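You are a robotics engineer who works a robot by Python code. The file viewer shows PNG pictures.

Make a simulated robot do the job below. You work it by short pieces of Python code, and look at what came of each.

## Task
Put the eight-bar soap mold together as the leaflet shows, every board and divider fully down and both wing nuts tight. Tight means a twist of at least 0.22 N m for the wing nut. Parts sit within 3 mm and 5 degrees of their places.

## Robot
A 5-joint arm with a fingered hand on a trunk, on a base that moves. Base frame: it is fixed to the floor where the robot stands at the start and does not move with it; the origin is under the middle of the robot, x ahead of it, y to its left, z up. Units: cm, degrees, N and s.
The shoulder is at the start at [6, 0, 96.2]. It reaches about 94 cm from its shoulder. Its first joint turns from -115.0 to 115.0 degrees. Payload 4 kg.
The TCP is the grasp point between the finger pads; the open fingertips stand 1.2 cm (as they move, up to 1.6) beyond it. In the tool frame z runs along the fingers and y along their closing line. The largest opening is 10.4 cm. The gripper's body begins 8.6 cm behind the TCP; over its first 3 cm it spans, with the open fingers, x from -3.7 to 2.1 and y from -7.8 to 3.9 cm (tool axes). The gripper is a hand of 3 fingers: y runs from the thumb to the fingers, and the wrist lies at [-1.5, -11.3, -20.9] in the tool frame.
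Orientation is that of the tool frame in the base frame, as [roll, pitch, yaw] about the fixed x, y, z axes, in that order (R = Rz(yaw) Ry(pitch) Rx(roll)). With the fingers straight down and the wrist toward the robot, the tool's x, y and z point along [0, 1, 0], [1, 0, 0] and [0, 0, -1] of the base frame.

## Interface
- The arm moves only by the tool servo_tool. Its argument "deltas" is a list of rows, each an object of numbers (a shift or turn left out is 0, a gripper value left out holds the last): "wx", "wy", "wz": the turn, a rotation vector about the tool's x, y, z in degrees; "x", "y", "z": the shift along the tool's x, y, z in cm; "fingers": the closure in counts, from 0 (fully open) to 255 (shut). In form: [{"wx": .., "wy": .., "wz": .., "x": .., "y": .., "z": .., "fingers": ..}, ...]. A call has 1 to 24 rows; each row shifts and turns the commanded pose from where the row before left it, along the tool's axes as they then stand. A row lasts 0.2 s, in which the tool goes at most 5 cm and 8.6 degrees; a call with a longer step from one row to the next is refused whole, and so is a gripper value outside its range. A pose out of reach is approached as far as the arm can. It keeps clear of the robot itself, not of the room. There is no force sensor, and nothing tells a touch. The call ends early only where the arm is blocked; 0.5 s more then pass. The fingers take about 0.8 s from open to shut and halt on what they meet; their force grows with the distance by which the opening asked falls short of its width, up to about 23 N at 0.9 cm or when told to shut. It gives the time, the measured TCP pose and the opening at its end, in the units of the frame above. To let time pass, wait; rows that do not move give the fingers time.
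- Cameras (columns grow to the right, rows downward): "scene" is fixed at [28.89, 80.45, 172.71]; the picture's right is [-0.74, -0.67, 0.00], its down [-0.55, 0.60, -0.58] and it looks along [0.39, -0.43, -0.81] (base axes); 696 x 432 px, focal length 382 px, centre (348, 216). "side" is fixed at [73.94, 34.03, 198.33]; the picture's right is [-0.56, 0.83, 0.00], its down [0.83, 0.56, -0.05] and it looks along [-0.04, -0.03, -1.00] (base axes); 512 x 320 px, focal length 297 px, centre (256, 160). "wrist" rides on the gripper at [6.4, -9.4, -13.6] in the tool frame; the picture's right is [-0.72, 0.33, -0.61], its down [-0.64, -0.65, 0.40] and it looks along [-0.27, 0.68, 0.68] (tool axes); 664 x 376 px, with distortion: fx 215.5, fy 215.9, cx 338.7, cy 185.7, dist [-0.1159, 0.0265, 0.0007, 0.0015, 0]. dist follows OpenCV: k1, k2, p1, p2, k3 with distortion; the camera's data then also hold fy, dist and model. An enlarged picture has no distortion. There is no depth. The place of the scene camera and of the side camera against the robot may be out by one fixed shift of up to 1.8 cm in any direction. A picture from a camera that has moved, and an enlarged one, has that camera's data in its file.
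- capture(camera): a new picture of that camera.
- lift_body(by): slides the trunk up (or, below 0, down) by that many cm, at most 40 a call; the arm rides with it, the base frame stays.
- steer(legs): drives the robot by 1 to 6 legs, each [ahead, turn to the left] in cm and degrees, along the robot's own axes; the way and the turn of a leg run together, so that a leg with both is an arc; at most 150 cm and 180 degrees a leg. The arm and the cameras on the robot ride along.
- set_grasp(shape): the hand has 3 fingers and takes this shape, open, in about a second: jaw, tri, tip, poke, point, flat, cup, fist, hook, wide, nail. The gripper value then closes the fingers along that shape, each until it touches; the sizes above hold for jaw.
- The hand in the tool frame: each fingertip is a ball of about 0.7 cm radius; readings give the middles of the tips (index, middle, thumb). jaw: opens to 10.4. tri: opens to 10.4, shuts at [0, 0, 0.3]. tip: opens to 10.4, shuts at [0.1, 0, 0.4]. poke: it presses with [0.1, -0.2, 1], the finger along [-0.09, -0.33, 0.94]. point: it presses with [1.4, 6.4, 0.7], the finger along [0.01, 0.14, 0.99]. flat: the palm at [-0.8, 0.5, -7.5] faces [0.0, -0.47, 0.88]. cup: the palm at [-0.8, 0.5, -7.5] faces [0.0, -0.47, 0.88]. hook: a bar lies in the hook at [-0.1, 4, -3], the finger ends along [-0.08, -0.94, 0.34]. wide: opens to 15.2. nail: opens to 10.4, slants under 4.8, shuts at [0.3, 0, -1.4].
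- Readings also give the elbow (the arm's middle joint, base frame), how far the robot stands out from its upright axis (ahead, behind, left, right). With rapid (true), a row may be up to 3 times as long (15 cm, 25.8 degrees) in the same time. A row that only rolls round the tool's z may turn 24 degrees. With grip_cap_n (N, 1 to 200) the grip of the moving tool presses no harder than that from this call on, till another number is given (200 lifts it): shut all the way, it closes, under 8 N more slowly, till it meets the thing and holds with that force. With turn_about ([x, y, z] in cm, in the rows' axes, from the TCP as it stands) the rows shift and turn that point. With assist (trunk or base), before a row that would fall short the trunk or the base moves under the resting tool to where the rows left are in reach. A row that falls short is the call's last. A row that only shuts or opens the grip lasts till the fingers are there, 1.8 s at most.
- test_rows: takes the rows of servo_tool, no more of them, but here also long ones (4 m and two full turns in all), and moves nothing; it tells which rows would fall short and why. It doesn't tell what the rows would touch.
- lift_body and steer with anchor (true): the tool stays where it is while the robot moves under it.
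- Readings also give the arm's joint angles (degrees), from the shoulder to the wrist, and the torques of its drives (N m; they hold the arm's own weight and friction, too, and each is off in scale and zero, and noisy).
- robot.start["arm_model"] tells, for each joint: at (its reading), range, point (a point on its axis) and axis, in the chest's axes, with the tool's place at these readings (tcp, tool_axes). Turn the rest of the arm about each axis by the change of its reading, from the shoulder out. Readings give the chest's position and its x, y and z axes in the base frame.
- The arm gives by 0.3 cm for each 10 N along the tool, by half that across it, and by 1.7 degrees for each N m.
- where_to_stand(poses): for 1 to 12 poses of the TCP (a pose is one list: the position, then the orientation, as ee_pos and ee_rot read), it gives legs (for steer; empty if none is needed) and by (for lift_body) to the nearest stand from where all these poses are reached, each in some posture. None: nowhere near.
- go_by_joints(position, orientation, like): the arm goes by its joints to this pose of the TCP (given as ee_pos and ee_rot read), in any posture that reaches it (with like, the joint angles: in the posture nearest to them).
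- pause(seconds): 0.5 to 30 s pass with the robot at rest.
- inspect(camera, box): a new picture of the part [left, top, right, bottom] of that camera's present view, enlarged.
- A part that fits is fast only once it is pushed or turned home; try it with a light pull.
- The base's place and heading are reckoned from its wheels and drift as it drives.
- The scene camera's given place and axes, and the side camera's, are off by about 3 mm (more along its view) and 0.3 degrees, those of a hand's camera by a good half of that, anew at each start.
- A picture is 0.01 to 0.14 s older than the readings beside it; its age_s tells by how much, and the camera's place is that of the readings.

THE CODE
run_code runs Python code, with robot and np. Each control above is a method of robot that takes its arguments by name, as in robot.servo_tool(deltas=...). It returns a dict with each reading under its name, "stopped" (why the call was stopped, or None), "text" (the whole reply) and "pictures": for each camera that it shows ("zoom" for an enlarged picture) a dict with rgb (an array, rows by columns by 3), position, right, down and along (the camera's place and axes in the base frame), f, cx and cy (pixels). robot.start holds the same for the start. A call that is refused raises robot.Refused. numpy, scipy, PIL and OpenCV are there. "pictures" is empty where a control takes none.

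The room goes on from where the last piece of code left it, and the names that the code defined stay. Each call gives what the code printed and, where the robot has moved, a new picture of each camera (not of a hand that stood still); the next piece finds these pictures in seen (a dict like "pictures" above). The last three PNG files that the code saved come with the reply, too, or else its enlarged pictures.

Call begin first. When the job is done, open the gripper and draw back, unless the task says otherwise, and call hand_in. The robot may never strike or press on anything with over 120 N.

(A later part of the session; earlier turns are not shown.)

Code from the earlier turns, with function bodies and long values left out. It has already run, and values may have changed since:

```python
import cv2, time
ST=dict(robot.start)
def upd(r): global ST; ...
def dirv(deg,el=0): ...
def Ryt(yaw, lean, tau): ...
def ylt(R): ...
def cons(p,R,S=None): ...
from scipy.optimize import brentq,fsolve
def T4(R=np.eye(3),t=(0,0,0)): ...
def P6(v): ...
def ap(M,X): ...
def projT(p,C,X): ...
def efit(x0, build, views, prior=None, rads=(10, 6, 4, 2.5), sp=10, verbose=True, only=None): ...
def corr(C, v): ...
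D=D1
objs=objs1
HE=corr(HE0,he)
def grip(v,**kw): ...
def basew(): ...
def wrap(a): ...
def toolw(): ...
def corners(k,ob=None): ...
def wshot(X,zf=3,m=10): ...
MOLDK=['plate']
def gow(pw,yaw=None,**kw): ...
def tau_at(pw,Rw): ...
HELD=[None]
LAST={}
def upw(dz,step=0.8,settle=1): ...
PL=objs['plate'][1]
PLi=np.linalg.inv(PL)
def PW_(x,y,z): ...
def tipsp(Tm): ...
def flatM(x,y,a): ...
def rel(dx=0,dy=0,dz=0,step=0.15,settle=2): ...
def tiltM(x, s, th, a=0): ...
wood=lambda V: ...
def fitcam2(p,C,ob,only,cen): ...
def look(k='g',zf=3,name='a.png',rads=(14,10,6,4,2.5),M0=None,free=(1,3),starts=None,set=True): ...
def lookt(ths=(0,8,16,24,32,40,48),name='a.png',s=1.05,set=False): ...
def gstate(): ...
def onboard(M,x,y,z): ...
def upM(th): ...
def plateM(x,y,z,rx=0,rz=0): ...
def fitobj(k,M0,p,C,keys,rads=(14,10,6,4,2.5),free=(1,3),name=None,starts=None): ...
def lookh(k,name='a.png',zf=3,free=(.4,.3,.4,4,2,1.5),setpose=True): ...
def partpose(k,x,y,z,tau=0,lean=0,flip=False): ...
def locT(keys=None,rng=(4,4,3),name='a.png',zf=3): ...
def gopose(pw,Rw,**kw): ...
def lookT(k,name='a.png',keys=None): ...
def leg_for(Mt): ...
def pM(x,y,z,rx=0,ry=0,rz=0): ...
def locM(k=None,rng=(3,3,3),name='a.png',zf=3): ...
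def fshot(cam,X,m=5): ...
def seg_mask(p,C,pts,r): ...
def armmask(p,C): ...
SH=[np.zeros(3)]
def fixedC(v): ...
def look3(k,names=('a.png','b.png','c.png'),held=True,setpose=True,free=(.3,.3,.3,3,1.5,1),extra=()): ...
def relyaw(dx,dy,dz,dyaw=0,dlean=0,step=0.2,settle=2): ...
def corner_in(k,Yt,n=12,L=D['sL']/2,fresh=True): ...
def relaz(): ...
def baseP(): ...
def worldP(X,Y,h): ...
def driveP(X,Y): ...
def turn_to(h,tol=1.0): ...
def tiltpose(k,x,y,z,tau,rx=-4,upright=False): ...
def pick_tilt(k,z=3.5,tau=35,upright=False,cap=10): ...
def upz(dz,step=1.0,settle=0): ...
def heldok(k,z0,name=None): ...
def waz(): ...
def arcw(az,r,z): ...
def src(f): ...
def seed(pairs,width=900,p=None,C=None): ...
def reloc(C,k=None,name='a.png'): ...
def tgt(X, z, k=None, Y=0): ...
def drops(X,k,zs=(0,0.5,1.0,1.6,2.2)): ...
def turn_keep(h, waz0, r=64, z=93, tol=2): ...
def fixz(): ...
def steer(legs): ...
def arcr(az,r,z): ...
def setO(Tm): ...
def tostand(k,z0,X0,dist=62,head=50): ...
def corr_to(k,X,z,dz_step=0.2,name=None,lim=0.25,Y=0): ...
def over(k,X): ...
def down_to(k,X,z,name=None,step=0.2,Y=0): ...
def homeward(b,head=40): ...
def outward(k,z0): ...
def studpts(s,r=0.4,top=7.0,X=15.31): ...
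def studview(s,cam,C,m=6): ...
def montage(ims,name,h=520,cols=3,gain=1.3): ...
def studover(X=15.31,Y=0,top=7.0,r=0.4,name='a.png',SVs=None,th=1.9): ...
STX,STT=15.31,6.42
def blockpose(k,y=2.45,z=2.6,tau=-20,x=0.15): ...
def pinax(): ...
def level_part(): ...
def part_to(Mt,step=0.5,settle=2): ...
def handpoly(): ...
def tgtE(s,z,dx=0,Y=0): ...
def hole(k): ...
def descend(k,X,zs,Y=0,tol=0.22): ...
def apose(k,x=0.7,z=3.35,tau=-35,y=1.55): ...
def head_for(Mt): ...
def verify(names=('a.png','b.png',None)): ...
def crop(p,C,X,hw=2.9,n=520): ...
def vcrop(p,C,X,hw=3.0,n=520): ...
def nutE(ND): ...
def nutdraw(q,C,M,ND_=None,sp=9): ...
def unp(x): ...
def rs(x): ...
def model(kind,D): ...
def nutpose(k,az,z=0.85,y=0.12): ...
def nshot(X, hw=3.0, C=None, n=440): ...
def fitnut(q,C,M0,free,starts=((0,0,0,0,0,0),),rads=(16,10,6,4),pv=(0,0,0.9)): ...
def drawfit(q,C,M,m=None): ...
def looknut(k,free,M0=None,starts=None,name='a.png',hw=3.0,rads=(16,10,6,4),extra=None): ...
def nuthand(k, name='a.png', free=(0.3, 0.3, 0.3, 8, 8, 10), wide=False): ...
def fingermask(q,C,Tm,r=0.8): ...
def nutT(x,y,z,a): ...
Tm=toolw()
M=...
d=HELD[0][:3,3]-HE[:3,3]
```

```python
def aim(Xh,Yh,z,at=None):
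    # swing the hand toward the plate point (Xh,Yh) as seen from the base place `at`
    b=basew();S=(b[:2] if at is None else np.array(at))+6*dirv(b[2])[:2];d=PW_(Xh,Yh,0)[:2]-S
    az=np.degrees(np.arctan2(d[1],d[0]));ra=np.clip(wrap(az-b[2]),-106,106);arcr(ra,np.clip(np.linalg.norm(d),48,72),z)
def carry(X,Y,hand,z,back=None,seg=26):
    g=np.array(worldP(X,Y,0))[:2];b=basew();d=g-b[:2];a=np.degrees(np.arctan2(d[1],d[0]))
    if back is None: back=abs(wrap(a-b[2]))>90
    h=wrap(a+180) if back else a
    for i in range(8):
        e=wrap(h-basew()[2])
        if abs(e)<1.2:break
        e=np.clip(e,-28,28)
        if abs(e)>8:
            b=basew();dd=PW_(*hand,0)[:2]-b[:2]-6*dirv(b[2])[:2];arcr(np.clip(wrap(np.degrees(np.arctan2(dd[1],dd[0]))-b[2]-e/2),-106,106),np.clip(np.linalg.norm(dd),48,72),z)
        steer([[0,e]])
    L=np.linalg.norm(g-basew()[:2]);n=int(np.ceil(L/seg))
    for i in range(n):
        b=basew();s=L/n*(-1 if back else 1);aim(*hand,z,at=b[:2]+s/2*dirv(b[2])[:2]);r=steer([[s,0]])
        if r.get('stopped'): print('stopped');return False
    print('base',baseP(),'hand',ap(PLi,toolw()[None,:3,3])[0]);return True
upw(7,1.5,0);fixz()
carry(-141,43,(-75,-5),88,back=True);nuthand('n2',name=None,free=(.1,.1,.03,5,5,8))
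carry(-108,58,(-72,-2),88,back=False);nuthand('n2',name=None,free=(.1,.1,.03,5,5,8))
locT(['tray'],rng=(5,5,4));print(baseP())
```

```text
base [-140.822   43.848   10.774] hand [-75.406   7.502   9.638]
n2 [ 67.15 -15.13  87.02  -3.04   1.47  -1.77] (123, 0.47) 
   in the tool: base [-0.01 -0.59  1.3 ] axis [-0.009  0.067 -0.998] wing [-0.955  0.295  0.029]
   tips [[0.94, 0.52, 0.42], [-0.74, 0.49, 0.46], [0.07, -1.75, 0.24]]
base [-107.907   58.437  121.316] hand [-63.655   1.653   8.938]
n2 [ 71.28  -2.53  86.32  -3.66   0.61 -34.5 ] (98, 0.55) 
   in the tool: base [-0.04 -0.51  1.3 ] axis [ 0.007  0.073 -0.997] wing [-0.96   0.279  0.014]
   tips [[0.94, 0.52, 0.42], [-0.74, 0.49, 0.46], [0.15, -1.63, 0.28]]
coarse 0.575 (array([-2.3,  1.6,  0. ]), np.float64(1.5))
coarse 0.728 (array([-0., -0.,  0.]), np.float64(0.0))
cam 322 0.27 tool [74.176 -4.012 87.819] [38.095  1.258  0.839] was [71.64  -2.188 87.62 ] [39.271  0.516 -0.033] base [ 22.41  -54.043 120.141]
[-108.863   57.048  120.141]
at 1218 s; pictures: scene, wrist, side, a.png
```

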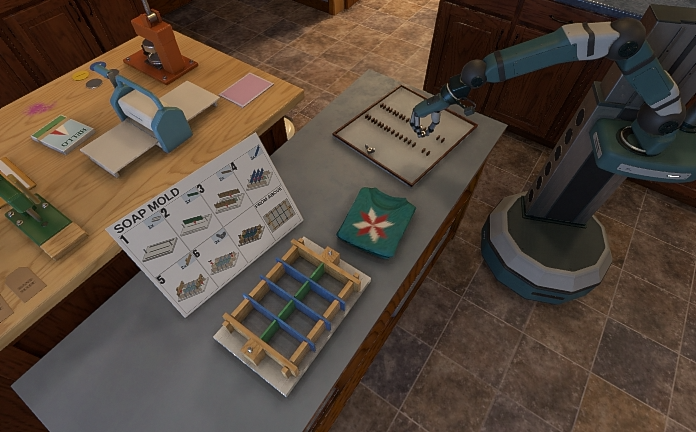

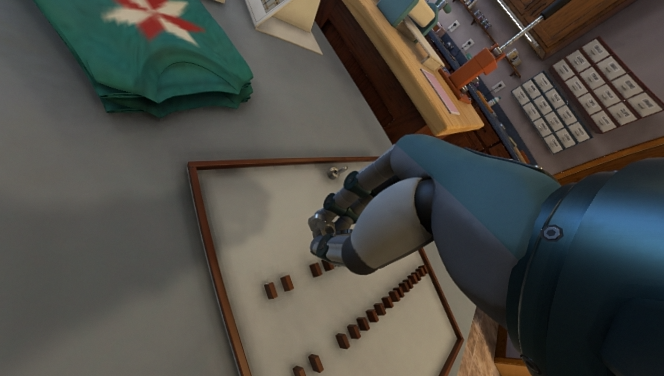

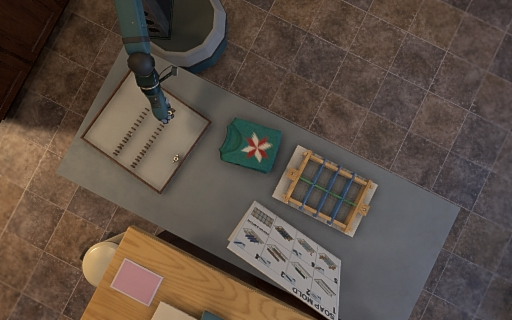

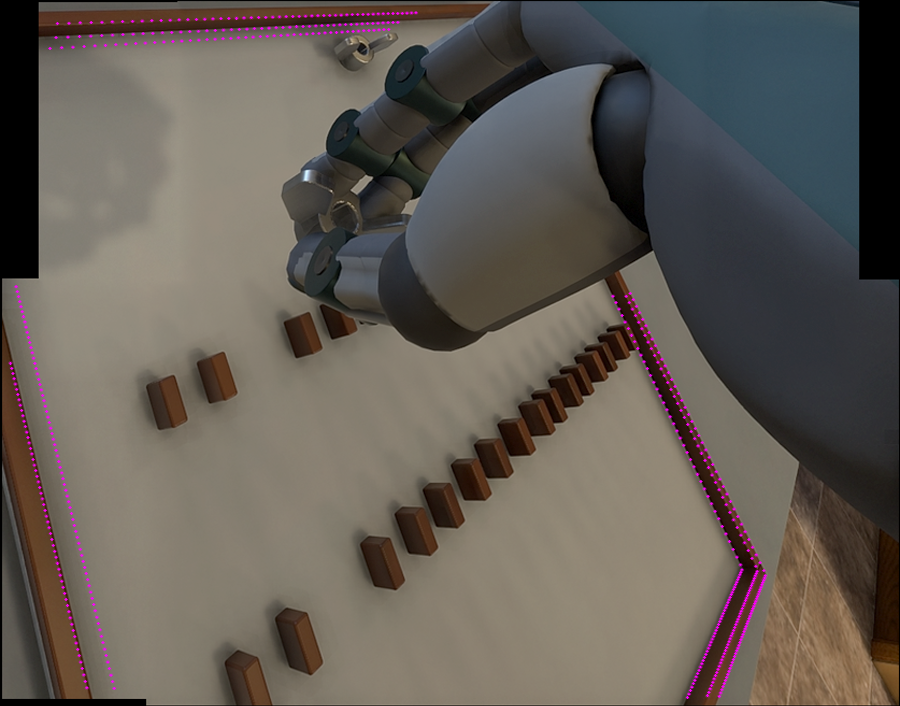

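```python
carry(-68,59,(-45,0),91,back=False,seg=45)
carry(-30,60,(-24,2),91,back=False,seg=45)
nuthand('n2',name='b.png',free=(.1,.1,.03,5,5,8))
locM(None,rng=(5,5,4));print(baseP(),ap(PLi,toolw()[None,:3,3]))
```

```text
base [-67.448  58.276  99.996] hand [-23.396   1.012  12.408]
base [-30.042  60.09   99.847] hand [-5.449  2.859 12.238]
n2 [ 62.7   55.13  89.62  -3.32  -0.39 -50.92] (99, 0.51) 
   in the tool: base [-0.09 -0.46  1.3 ] axis [ 0.021  0.063 -0.998] wing [-0.965  0.263 -0.004]
   tips [[0.94, 0.47, 0.43], [-0.74, 0.49, 0.46], [0.15, -1.63, 0.28]]
coarse 0.497 (array([-0.5,  0.7,  0. ]), np.float64(0.0))
coarse 0.507 (array([-0., -0.,  0.]), np.float64(0.0))
cam 1421 0.26 tool [63.58  54.321 90.932] [23.83   1.283  1.097] was [63.078 55.398 90.92 ] [23.816  0.516 -0.033] base [ 9.928 22.67  99.861]
[-31.188  59.723  99.861] [[-6.581  2.498 12.251]]
at 1229 s; pictures: scene, wrist, side, b.png, a.png
```

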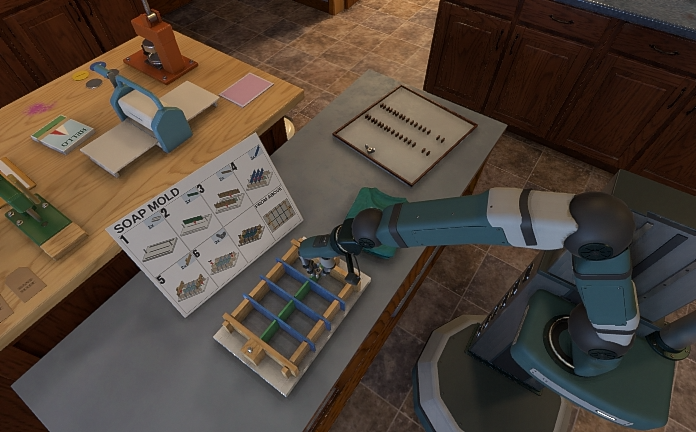

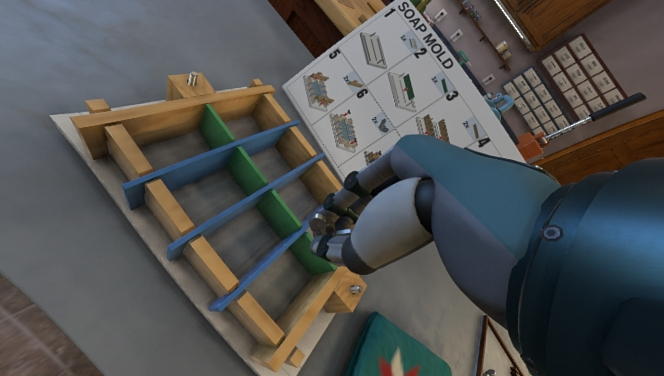

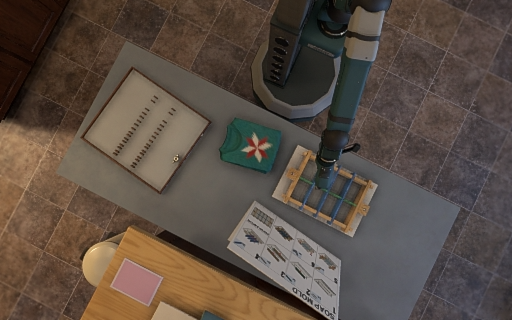

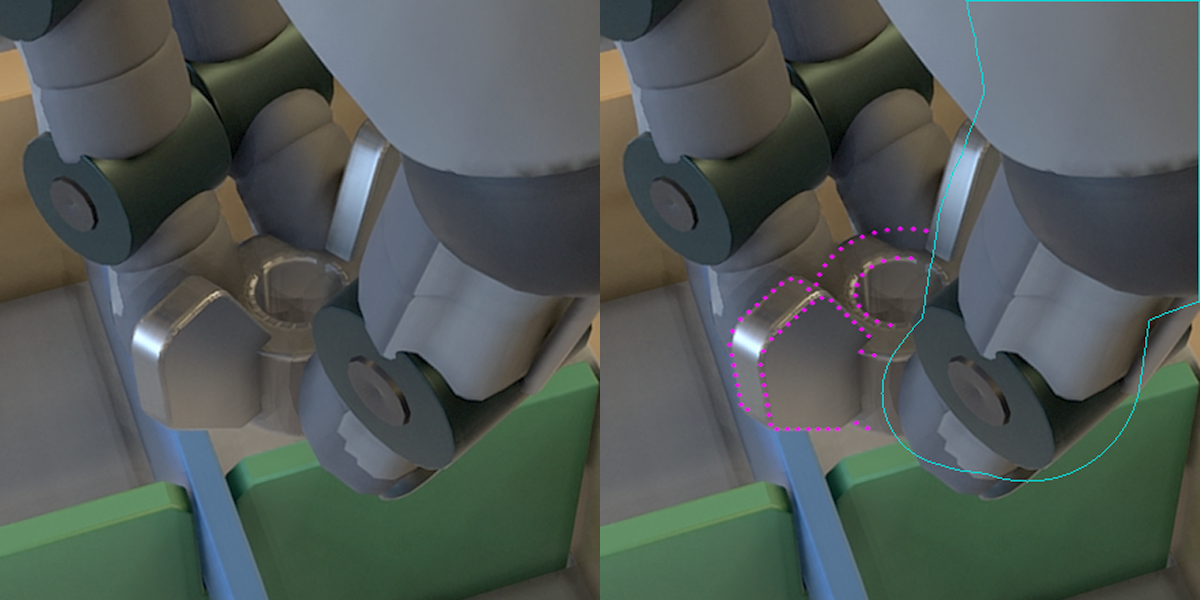

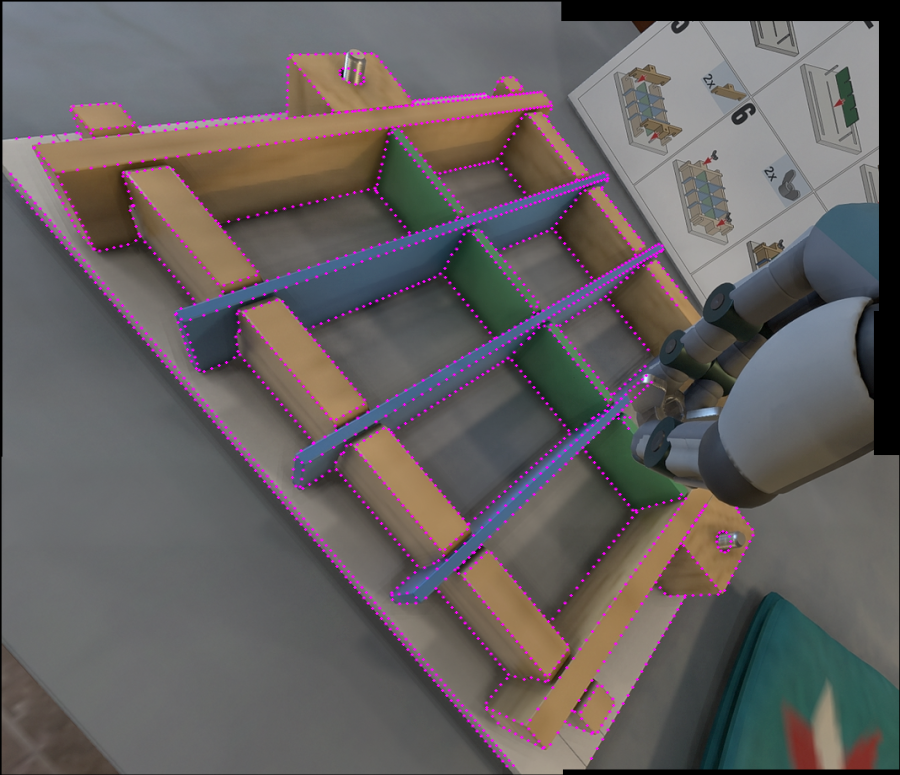

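```python
def offs():
    # true tool angles (last picture) less the commanded ones
    return ylt(LAST['Tm'][:3,:3])-ylt(toolw()[:3,:3])
OFF=offs();print(OFF)
def nut_to(X,Y,z,step=0.5,settle=2,dtau=0,dlean=0):
    H=HELD[0];b=basew();S=np.r_[b[:2]+6*dirv(b[2])[:2],0];Pw=PW_(X,Y,z);y,l,t=ylt(toolw()[:3,:3])
    def f(v):
        Rt=Ryt(v[0],v[1]+OFF[1]-dlean,v[2]+OFF[2]-dtau);a=Rt@H[:3,2];return [a[0],a[1],cons(Pw-Rt@H[:3,3],Ryt(*v),S)]
    v=fsolve(f,[np.degrees(np.arctan2(Pw[1]-S[1],Pw[0]-S[0])),0,0]);pw=Pw-Ryt(v[0],v[1]+OFF[1],v[2]+OFF[2])@H[:3,3]
    return gow(pw,yaw=v[0],lean=v[1],step=step,settle=settle)
def locq():
    keys=MOLDK;ob={q:objs[q] for q in keys};p=wshot(np.concatenate([corners(q) for q in keys]),3)
    T=toolw();y,l,t=ylt(T[:3,:3]);T[:3,:3]=Ryt(y,l+OFF[1],t+OFF[2]);C=T@HE
    x,inf=efit(np.zeros(6),lambda x:([corr(C,x)],ob,D),[p],lambda x:x/1.0,rads=(12,8,5,2.5),verbose=False);C1=corr(C,x)
    n=sum(v[0] for v in inf['per'].values());m=sum(v[0]*v[1] for v in inf['per'].values())/max(n,1)
    if m>0.36 or n<400: print('refit',n,m);C1=fitcam2(p,C,ob,keys,PL[:3,3])
    Tm=C1@np.linalg.inv(HE);old=toolw();setO(Tm);LAST.update(p=p,C=C1,Tm=Tm);OFF[:]=offs();print('cam',n,round(m,2),'moved',np.round(PLi[:3,:3]@(Tm[:3,3]-old[:3,3]),2),'ylt',np.round(ylt(Tm[:3,:3]),1))
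def studdraw(im,q,C,s):
    a=np.linspace(0,2*np.pi,20)
    for zz,rr in ((5.0,0.5),(STT,0.28),(STT-0.22,0.4)):
        for u in projT(q,C,np.array([PW_(s*STX+rr*np.cos(t),rr*np.sin(t),zz) for t in a])): cv2.circle(im,(int(u[0]*16),int(u[1]*16)),14,(0,255,0),-1,cv2.LINE_AA,4)
def nut3(k,s,held=True,free=(.15,.15,.15,4,4,8),starts=None,name='a.png',use=(0,1),M0=None,loc=True,show_=(0,1,2)):
    if loc: locq()
    Tm=LAST['Tm'];M0=(Tm@HELD[0] if held else objs[k][1]) if M0 is None else M0;X=ap(M0,np.array([[0,0,0.7]]))[0]
    V=[];p=nshot(X,3.0,C=LAST['C']);q,Cq=vcrop(p,LAST['C'],X,3.0,n=440);m=fingermask(q,Cq,Tm) if ST['shape']!='poke' else None;V.append((q,Cq,m))
    for cam,C in zip(('scene','side'),fixedC(SH[0])):
        if len(V) in use or len(V) in show_:
            p=fshot(cam,[X+[a,b,c] for a in(-3,3) for b in(-3,3) for c in(-2,2)],2);q,Cq=vcrop(p,C,X,3.0,n=220);V.append((q,Cq,None))
    c=T4(t=(0,0,0.9));ci=np.linalg.inv(c);best=None
    bd=lambda x:([V[i][1] for i in use],{'n':('nut',M0@c@P6(x)@ci)},D)
    for st in starts or [(0,0,0,0,0,0),(.12,0,0,0,0,0),(-.12,0,0,0,0,0),(0,.12,0,0,0,0),(0,-.12,0,0,0,0),(0,0,0,0,0,8),(0,0,0,0,0,-8),(0,0,.15,0,0,0),(0,0,-.15,0,0,0)]:
        try: x,inf=efit(np.array(st,float),bd,[V[i][0] for i in use],lambda x:x/np.array(free),rads=(12,8,5,3),sp=5,verbose=False)
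        except Exception as e: continue
        sc=sum(n/(1+m) for n,m in inf['per'].values())
        if best is None or sc>best[0]:best=(sc,x,inf)
    M=M0@c@P6(best[1])@ci;objs[k]=('nut',M);Ht=np.linalg.inv(Tm)@M
    if held: HELD[0]=Ht
    Mp=PLi@M;print(k,'base off the stud',np.round(Mp[:3,3]-[s*STX,0,0],2),'axis',np.round(np.degrees(Mp[:2,2]),1),'wing az',round(np.degrees(np.arctan2(Mp[1,0],Mp[0,0])),1),list(best[2]['per'].values()),'\n   in tool',np.round(Ht[:3,3],2),np.round(np.degrees(Ht[:2,2]),1),'tips',ST['fingertips'])
    LAST['V']=V
    if name:
        a=[];b=[]
        for q,Cq,m in V:
            n=q['rgb'].shape[0];z=440/n;q2=dict(rgb=cv2.resize(q['rgb'],(440,440),interpolation=cv2.INTER_CUBIC),f=q['f']*z,cx=(q['cx']+.5)*z-.5,cy=(q['cy']+.5)*z-.5,valid=cv2.resize(q['valid'].astype(np.uint8),(440,440))>0)
            im=drawfit(q2,Cq,M);studdraw(im,q2,Cq,s);a.append(q2['rgb']);b.append(im)
        montage(a+b,name,h=500,cols=len(V),gain=1.5)
    return M
nut_to(-STX,0,10,step=2,settle=0);nut_to(-STX,0,7.7,step=0.8)
M=nut3('n2',-1,use=(0,),free=(.1,.1,.03,4,4,8))
```

```text
[0.    0.767 1.13 ]
cam 1803 0.29 moved [-0.03  0.07 -0.15] ylt [15.3  3.4  1.2]
n2 base off the stud [-0.01  0.1   7.55] axis [-0.5 -1.2] wing az -155.4 [(99, 0.48)] 
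   in tool [-0.06 -0.49  1.3 ] [0.5 4.6] tips [[0.94, 0.47, 0.43], [-0.74, 0.49, 0.46], [0.15, -1.63, 0.28]]
at 1231 s; pictures: scene, wrist, side, a.png
```

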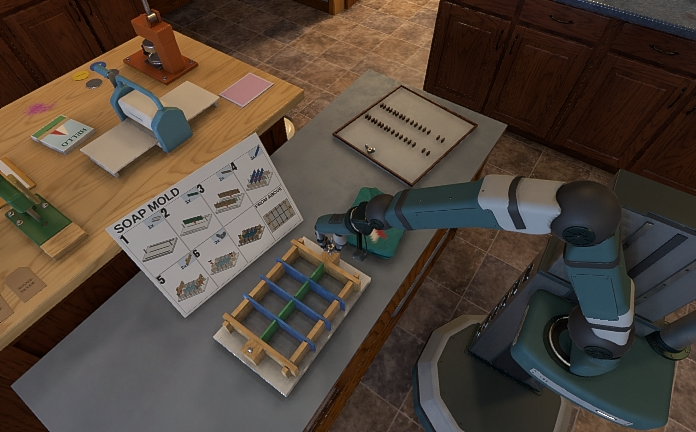

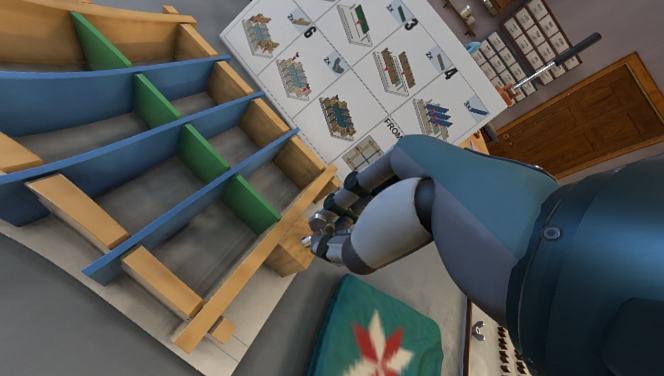

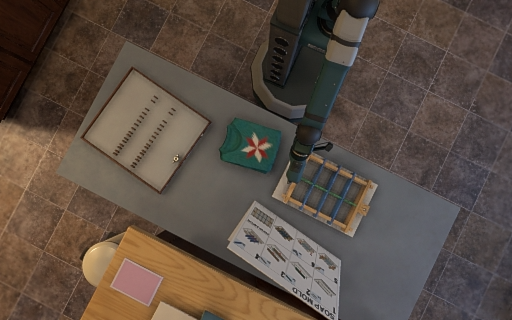

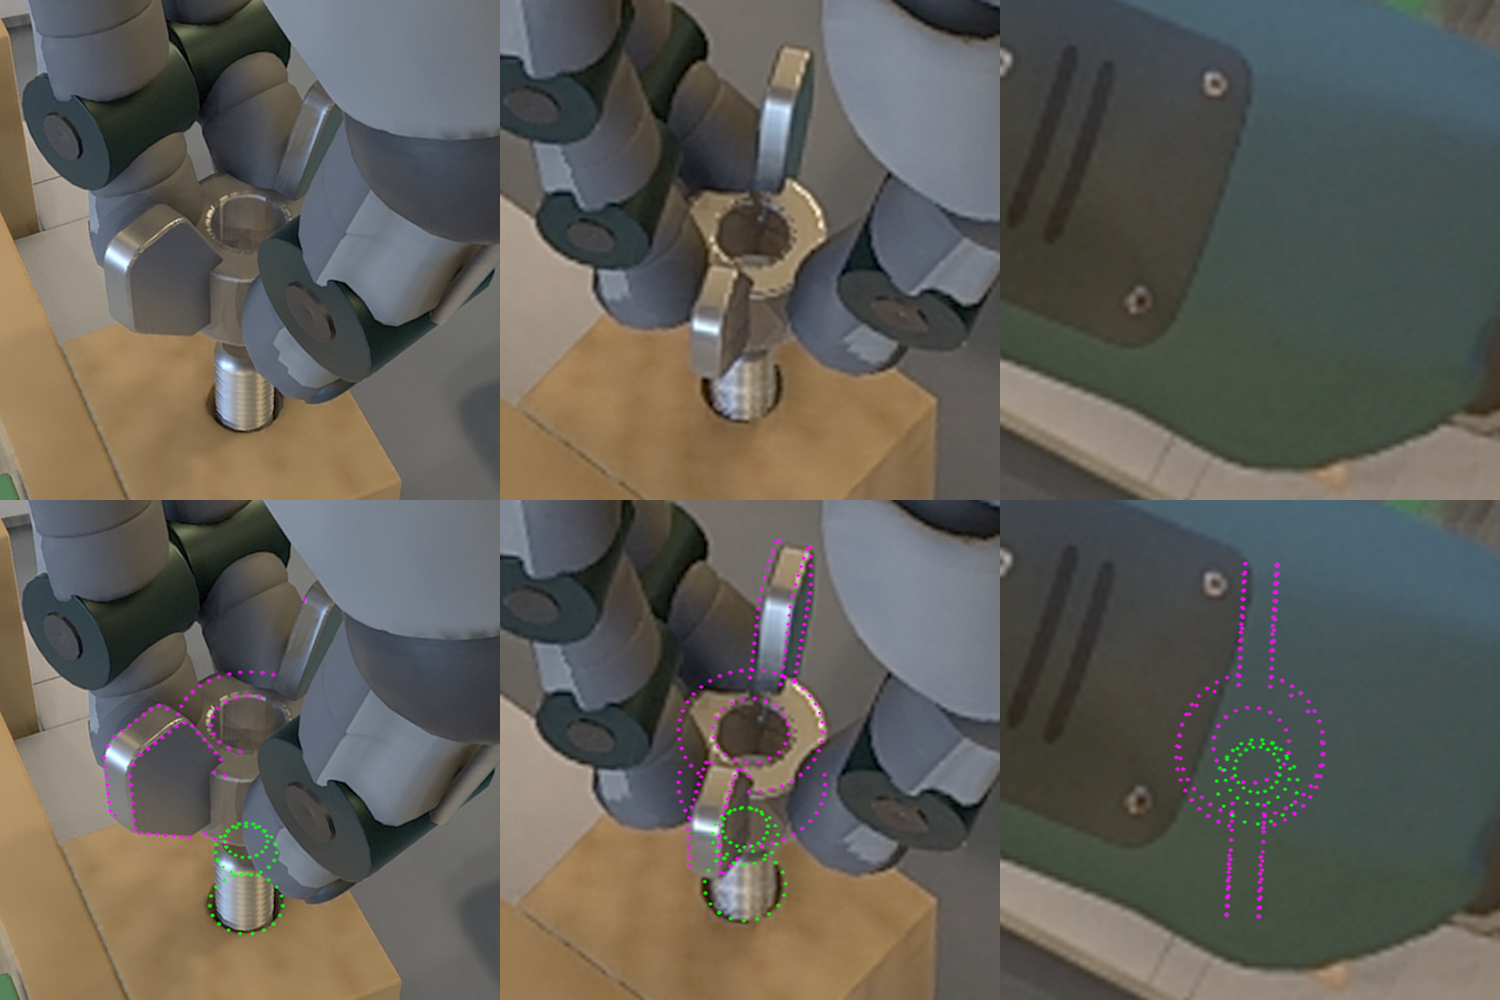

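```python
M=nut3('n2',-1,name=None,loc=False,show_=(0,1))
nut_to(-STX,0,6.7,step=0.3);M=nut3('n2',-1,show_=(0,1));print(ST['joint torques'])
```

```text
n2 base off the stud [0.01 0.16 7.62] axis [-0.9 -1. ] wing az -155.9 [(96, 0.49), (94, 0.5)] 
   in tool [-0.03 -0.54  1.22] [0.2 4.3] tips [[0.94, 0.47, 0.43], [-0.74, 0.49, 0.46], [0.15, -1.63, 0.28]]
cam 1773 0.29 moved [0.08 0.   0.06] ylt [16.6  4.2  0.3]
n2 base off the stud [0.09 0.01 6.78] axis [ 0.1 -0.1] wing az -154.6 [(97, 0.55), (92, 0.61)] 
   in tool [-0.03 -0.55  1.2 ] [0.4 4.3] tips [[0.94, 0.47, 0.43], [-0.74, 0.49, 0.46], [0.15, -1.63, 0.28]]
[-0.91, -18.33, 0.13, -10.33, -0.04, -0.74, 0.09]
at 1233 s; pictures: scene, wrist, side, a.png
```

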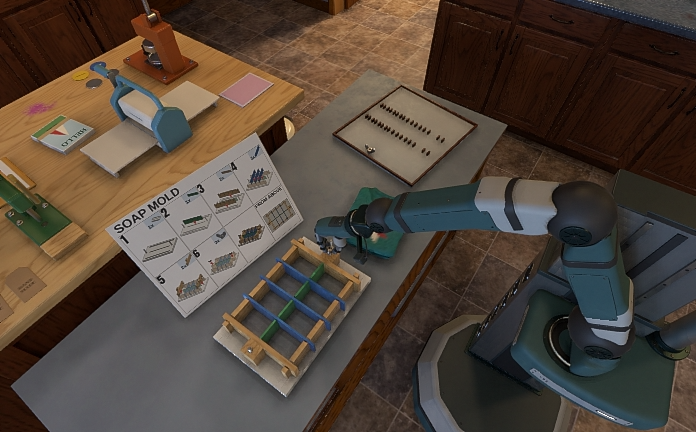

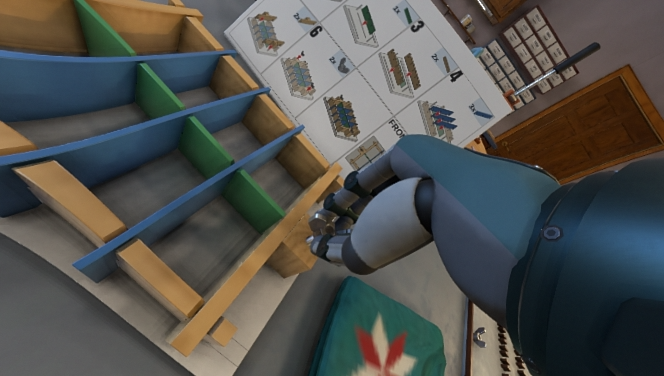

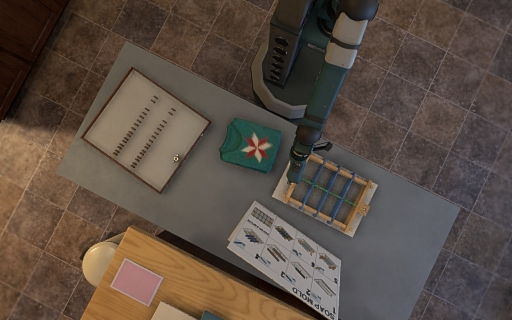

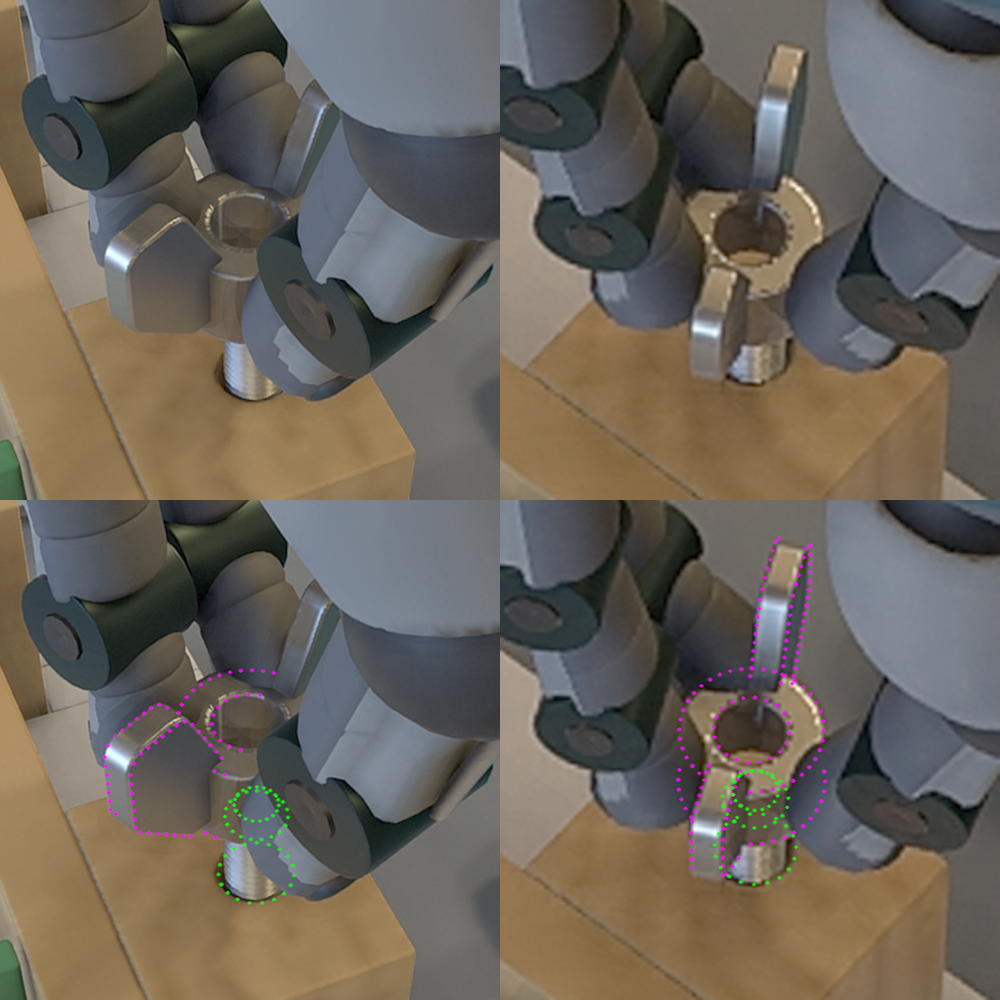

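```python
def tq(n=3):
    T=[ST['joint torques']]
    for i in range(n-1): upd(robot.pause(seconds=0.5));T.append(ST['joint torques'])
    return np.round(np.mean(T,0)[[0,1,3,5,6]],2)
rel(-0.08,0,-0.3,step=0.1);M=nut3('n2',-1,show_=(0,1),name=None);print(tq())
for i in range(2):
    v=(PLi@M)[:3,3]-[-STX,0,0];rel(np.clip(-v[0],-.05,.05)*0.7,np.clip(-v[1],-.05,.05)*0.7,-0.2,step=0.1);M=nut3('n2',-1,show_=(0,1),name='a.png');print(tq())
```

```text
cam 1758 0.29 moved [-0.06 -0.02  0.07] ylt [16.5  4.3  0.2]
n2 base off the stud [-0.06 -0.01  6.54] axis [-0.1 -0.1] wing az -154.8 [(94, 0.48), (86, 0.55)] 
   in tool [-0.03 -0.55  1.22] [0.2 4.3] tips [[0.94, 0.47, 0.43], [-0.74, 0.49, 0.46], [0.15, -1.63, 0.28]]
[ -0.97 -18.06 -10.38  -0.74   0.07]
cam 1749 0.29 moved [-0.01 -0.07  0.  ] ylt [16.5  4.3  0.3]
n2 base off the stud [-0.08 -0.05  6.36] axis [-1.3 -1.1] wing az -154.8 [(127, 0.5), (96, 0.71)] 
   in tool [-0.07 -0.57  1.2 ] [-1.2  5.1] tips [[0.85, 0.5, 0.44], [-0.86, 0.43, 0.42], [-0.01, -1.76, 0.32]]
[ -0.85 -18.16 -10.35  -0.73   0.09]
cam 1713 0.3 moved [ 0.06  0.01 -0.16] ylt [16.6  4.2  0.3]
n2 base off the stud [0.01 0.04 5.98] axis [-0.5 -0.9] wing az -153.2 [(124, 0.44), (91, 0.69)] 
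   in tool [-0.07 -0.62  1.21] [-0.3  5. ] tips [[1.0, 0.44, 0.36], [-0.86, 0.43, 0.42], [-0.04, -1.79, 0.28]]
[ -0.92 -18.24 -10.26  -0.74   0.09]
at 1239 s; pictures: scene, wrist, side, a.png
```

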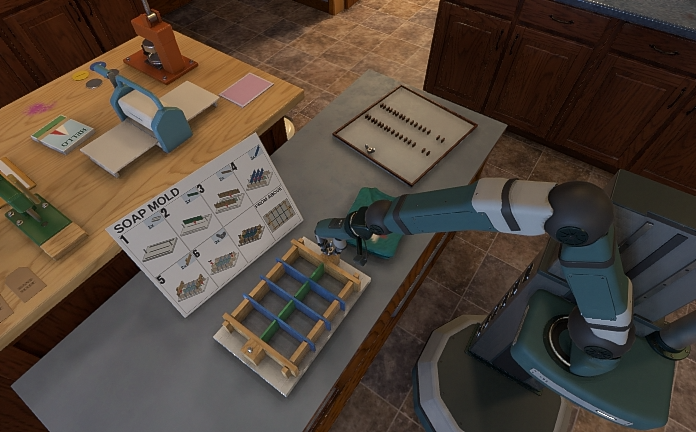

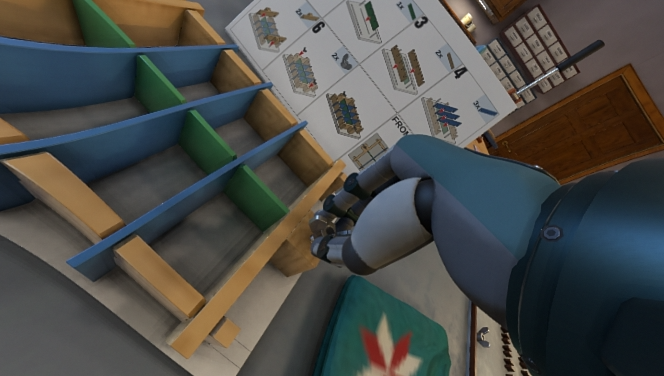

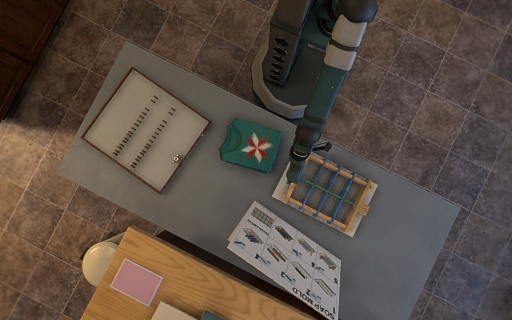

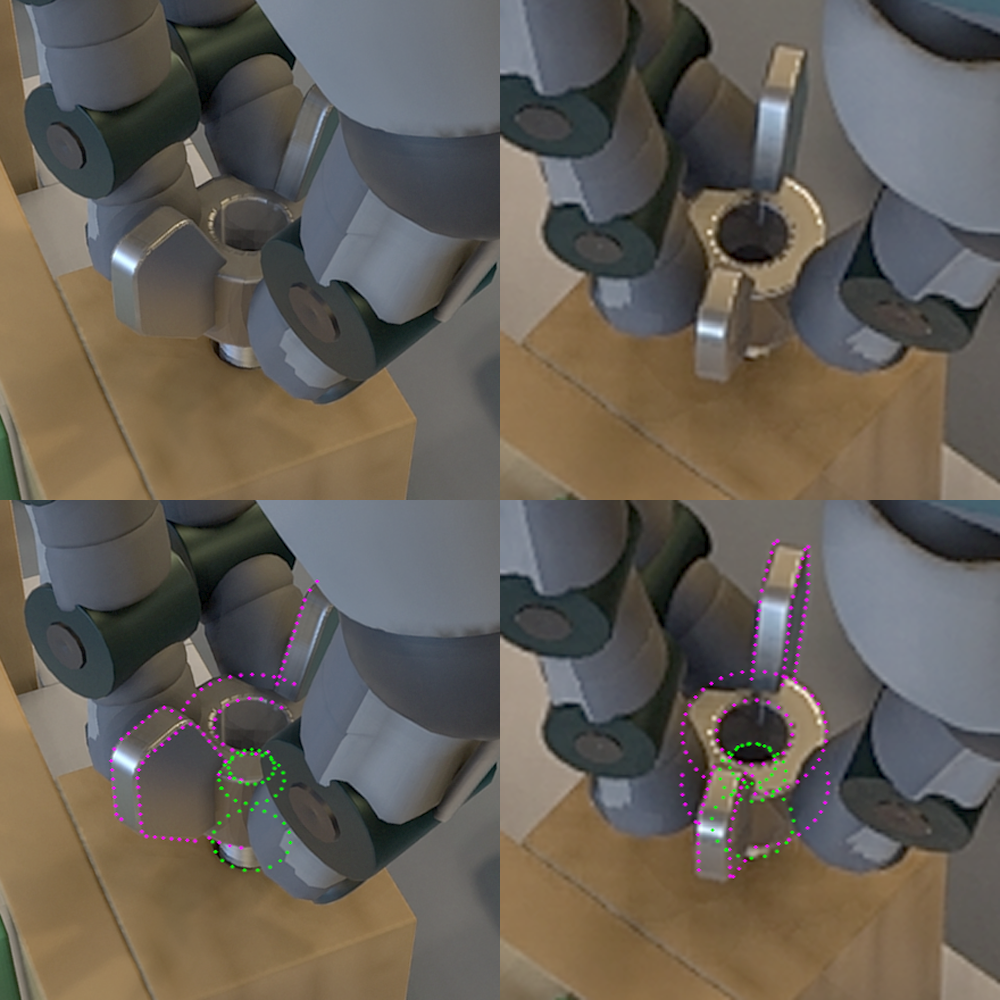

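```python
for i in range(3):
    z0=(PLi@M)[2,3];rel(0,0,-0.17,step=0.1);M=nut3('n2',-1,show_=(0,1),name='a.png');t=tq();print(t)
    if t[1]>-17.3: break
```

```text
cam 1704 0.31 moved [0.02 0.   0.01] ylt [16.6  4.3  0.3]
n2 base off the stud [0.02 0.06 5.87] axis [-1.7 -1.4] wing az -153.5 [(116, 0.46), (92, 0.67)] 
   in tool [-0.08 -0.64  1.15] [-1.6  5.4] tips [[0.9, 0.41, 0.43], [-0.86, 0.43, 0.42], [0.02, -1.75, 0.16]]
[ -1.12 -18.01  -9.94  -0.67   0.09]
cam 1685 0.3 moved [-0.01 -0.01  0.03] ylt [16.6  4.3  0.3]
n2 base off the stud [0.03 0.05 5.67] axis [-0.5 -1.3] wing az -151.7 [(124, 0.48), (93, 0.66)] 
   in tool [-0.06 -0.64  1.21] [-0.4  5.4] tips [[0.86, 0.29, 0.32], [-0.86, 0.43, 0.42], [0.01, -1.81, 0.31]]
[ -0.86 -18.3  -10.25  -0.75   0.1 ]
cam 1665 0.29 moved [-0.03 -0.05 -0.01] ylt [16.6  4.3  0.3]
n2 base off the stud [ 0.   -0.01  5.47] axis [-0.2 -0.5] wing az -151.5 [(122, 0.45), (93, 0.66)] 
   in tool [-0.06 -0.64  1.23] [0.  4.7] tips [[0.86, 0.29, 0.32], [-0.86, 0.43, 0.42], [0.01, -1.81, 0.31]]
[ -1.14 -18.46 -10.    -0.69   0.11]
at 1245 s; pictures: scene, wrist, side, a.png
```

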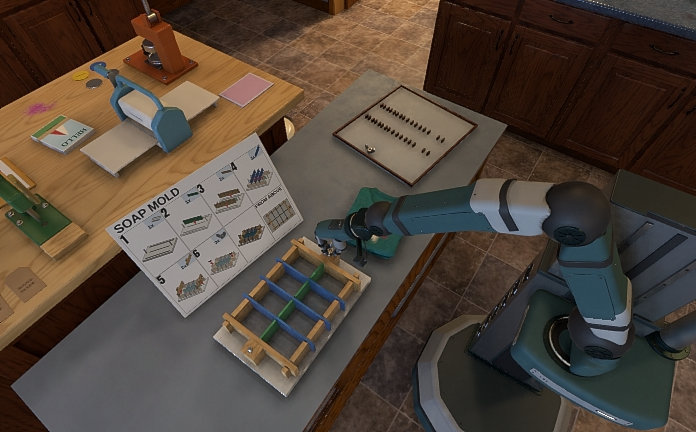

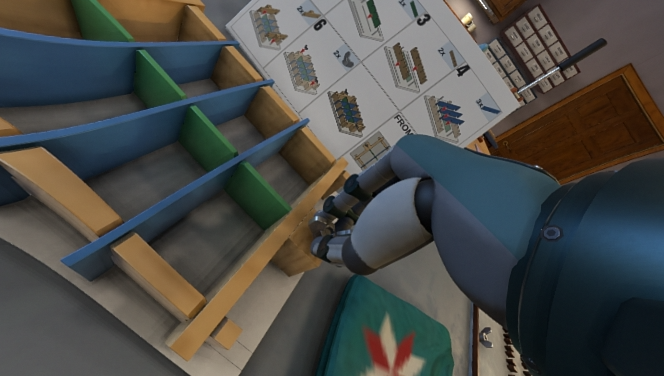

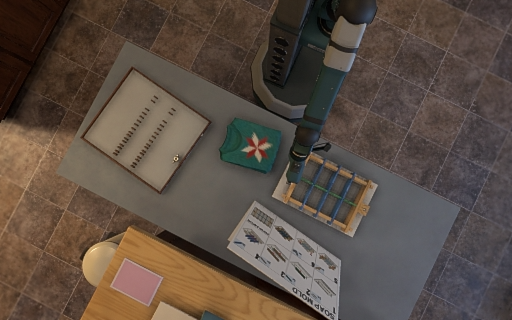

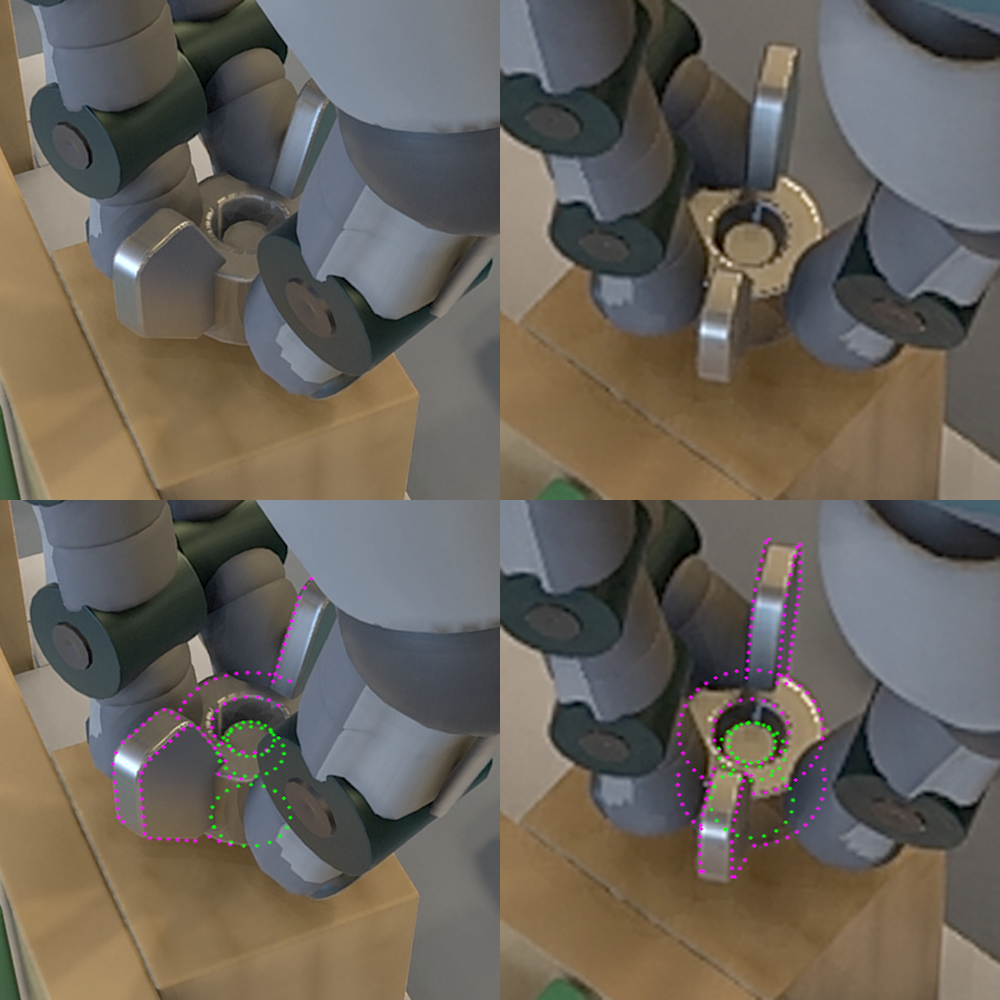

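```python
for i in range(3):
    rel(0,0,-0.13,step=0.1);M=nut3('n2',-1,show_=(0,1),name='a.png');t=tq();print(t)
    if t[1]>-17.3 or HELD[0][2,3]<1.1: break
```

```text
cam 1664 0.29 moved [-0.   -0.01  0.13] ylt [16.5  4.3  0.3]
n2 base off the stud [-0.   -0.02  5.46] axis [-0.3 -0.4] wing az -151.6 [(125, 0.43), (94, 0.69)] 
   in tool [-0.07 -0.63  1.24] [-0.1  4.6] tips [[0.86, 0.29, 0.32], [-0.86, 0.43, 0.42], [0.01, -1.81, 0.31]]
[ -0.09 -17.93 -10.    -0.63   0.04]
cam 1671 0.29 moved [-0.    0.02  0.11] ylt [16.6  4.4  0.2]
n2 base off the stud [-0.   -0.02  5.46] axis [-0.3 -0.4] wing az -151.5 [(116, 0.52), (93, 0.63)] 
   in tool [-0.06 -0.62  1.22] [-0.2  4.8] tips [[0.81, 0.46, 0.41], [-0.86, 0.43, 0.42], [0.15, -1.78, 0.34]]
[  0.7  -16.52  -7.83  -0.02  -0.02]
at 1249 s; pictures: scene, wrist, side, a.png
```

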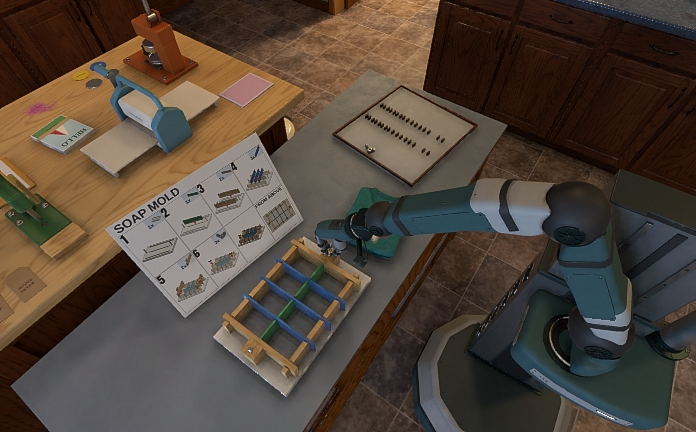

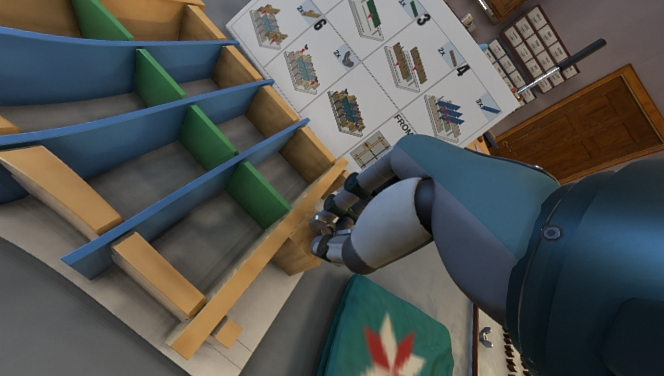

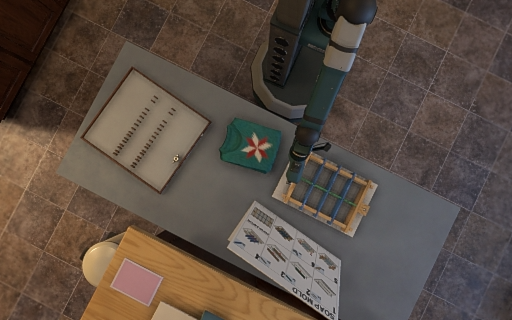

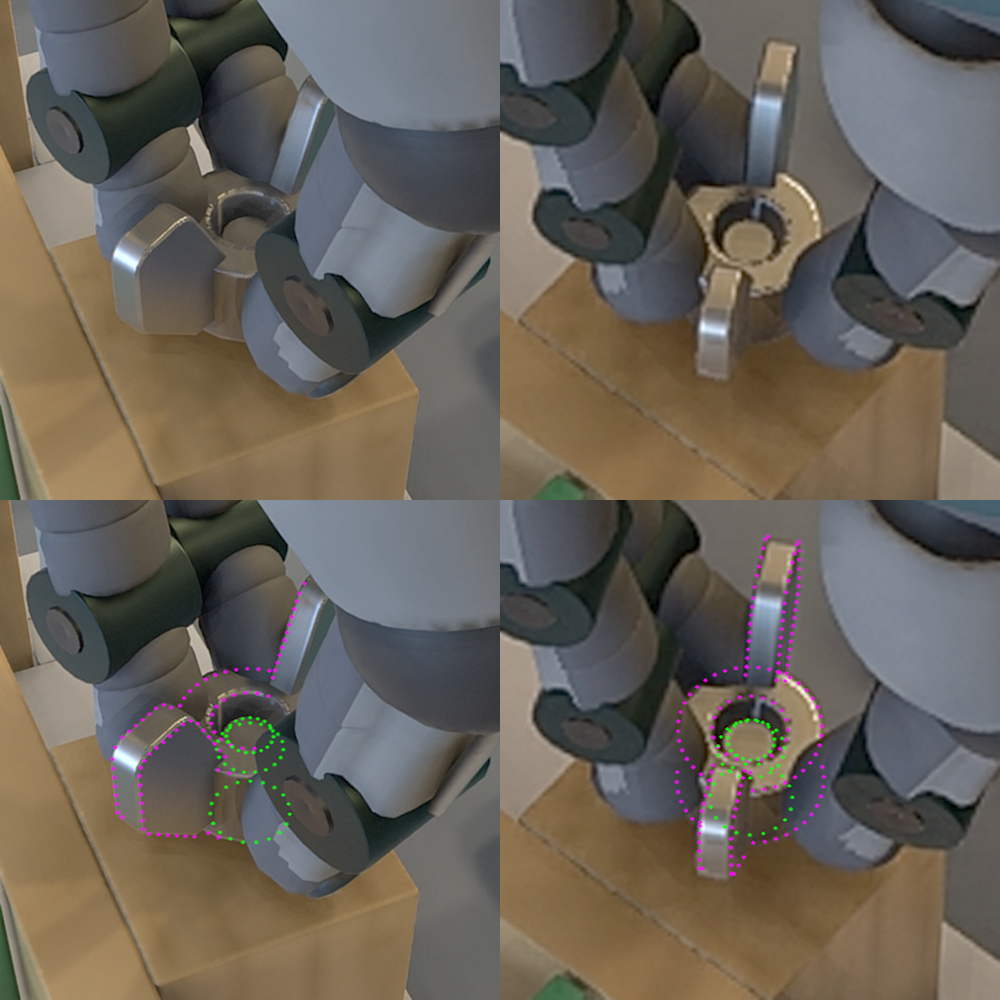

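```python
rel(0,0,0.22,step=0.11,settle=1);grip(175);rel(0,0,1.0,step=0.35,settle=0);rel(0,0,4,step=1.5,settle=1)
upd(robot.set_grasp(shape='poke'));upd(robot.pause(seconds=1.0));print(ST['fingertips'],ST['grip_width'])
M=nut3('n2',-1,held=False,free=(.05,.05,.2,1,1,15))
```

```text
175 w 3.1 [[0.84, 2.42, 0.39], [-0.93, 2.33, 0.38], [0.08, -2.55, 0.34]]
[[0.27, -0.17, 0.15], [-0.89, -0.35, -4.71], [0.53, -0.42, -4.06]] 0.02
cam 1748 0.26 moved [-0.21 -0.03 -0.19] ylt [16.4  4.3  0.2]
n2 base off the stud [ 0.01 -0.02  5.44] axis [-0.7 -0.6] wing az -151.6 [(231, 0.64), (95, 0.55)] 
   in tool [ 0.16 -0.98  6.24] [-0.6  4.7] tips [[0.27, -0.17, 0.15], [-0.89, -0.35, -4.71], [0.53, -0.42, -4.06]]
at 1256 s; pictures: scene, wrist, side, a.png
```

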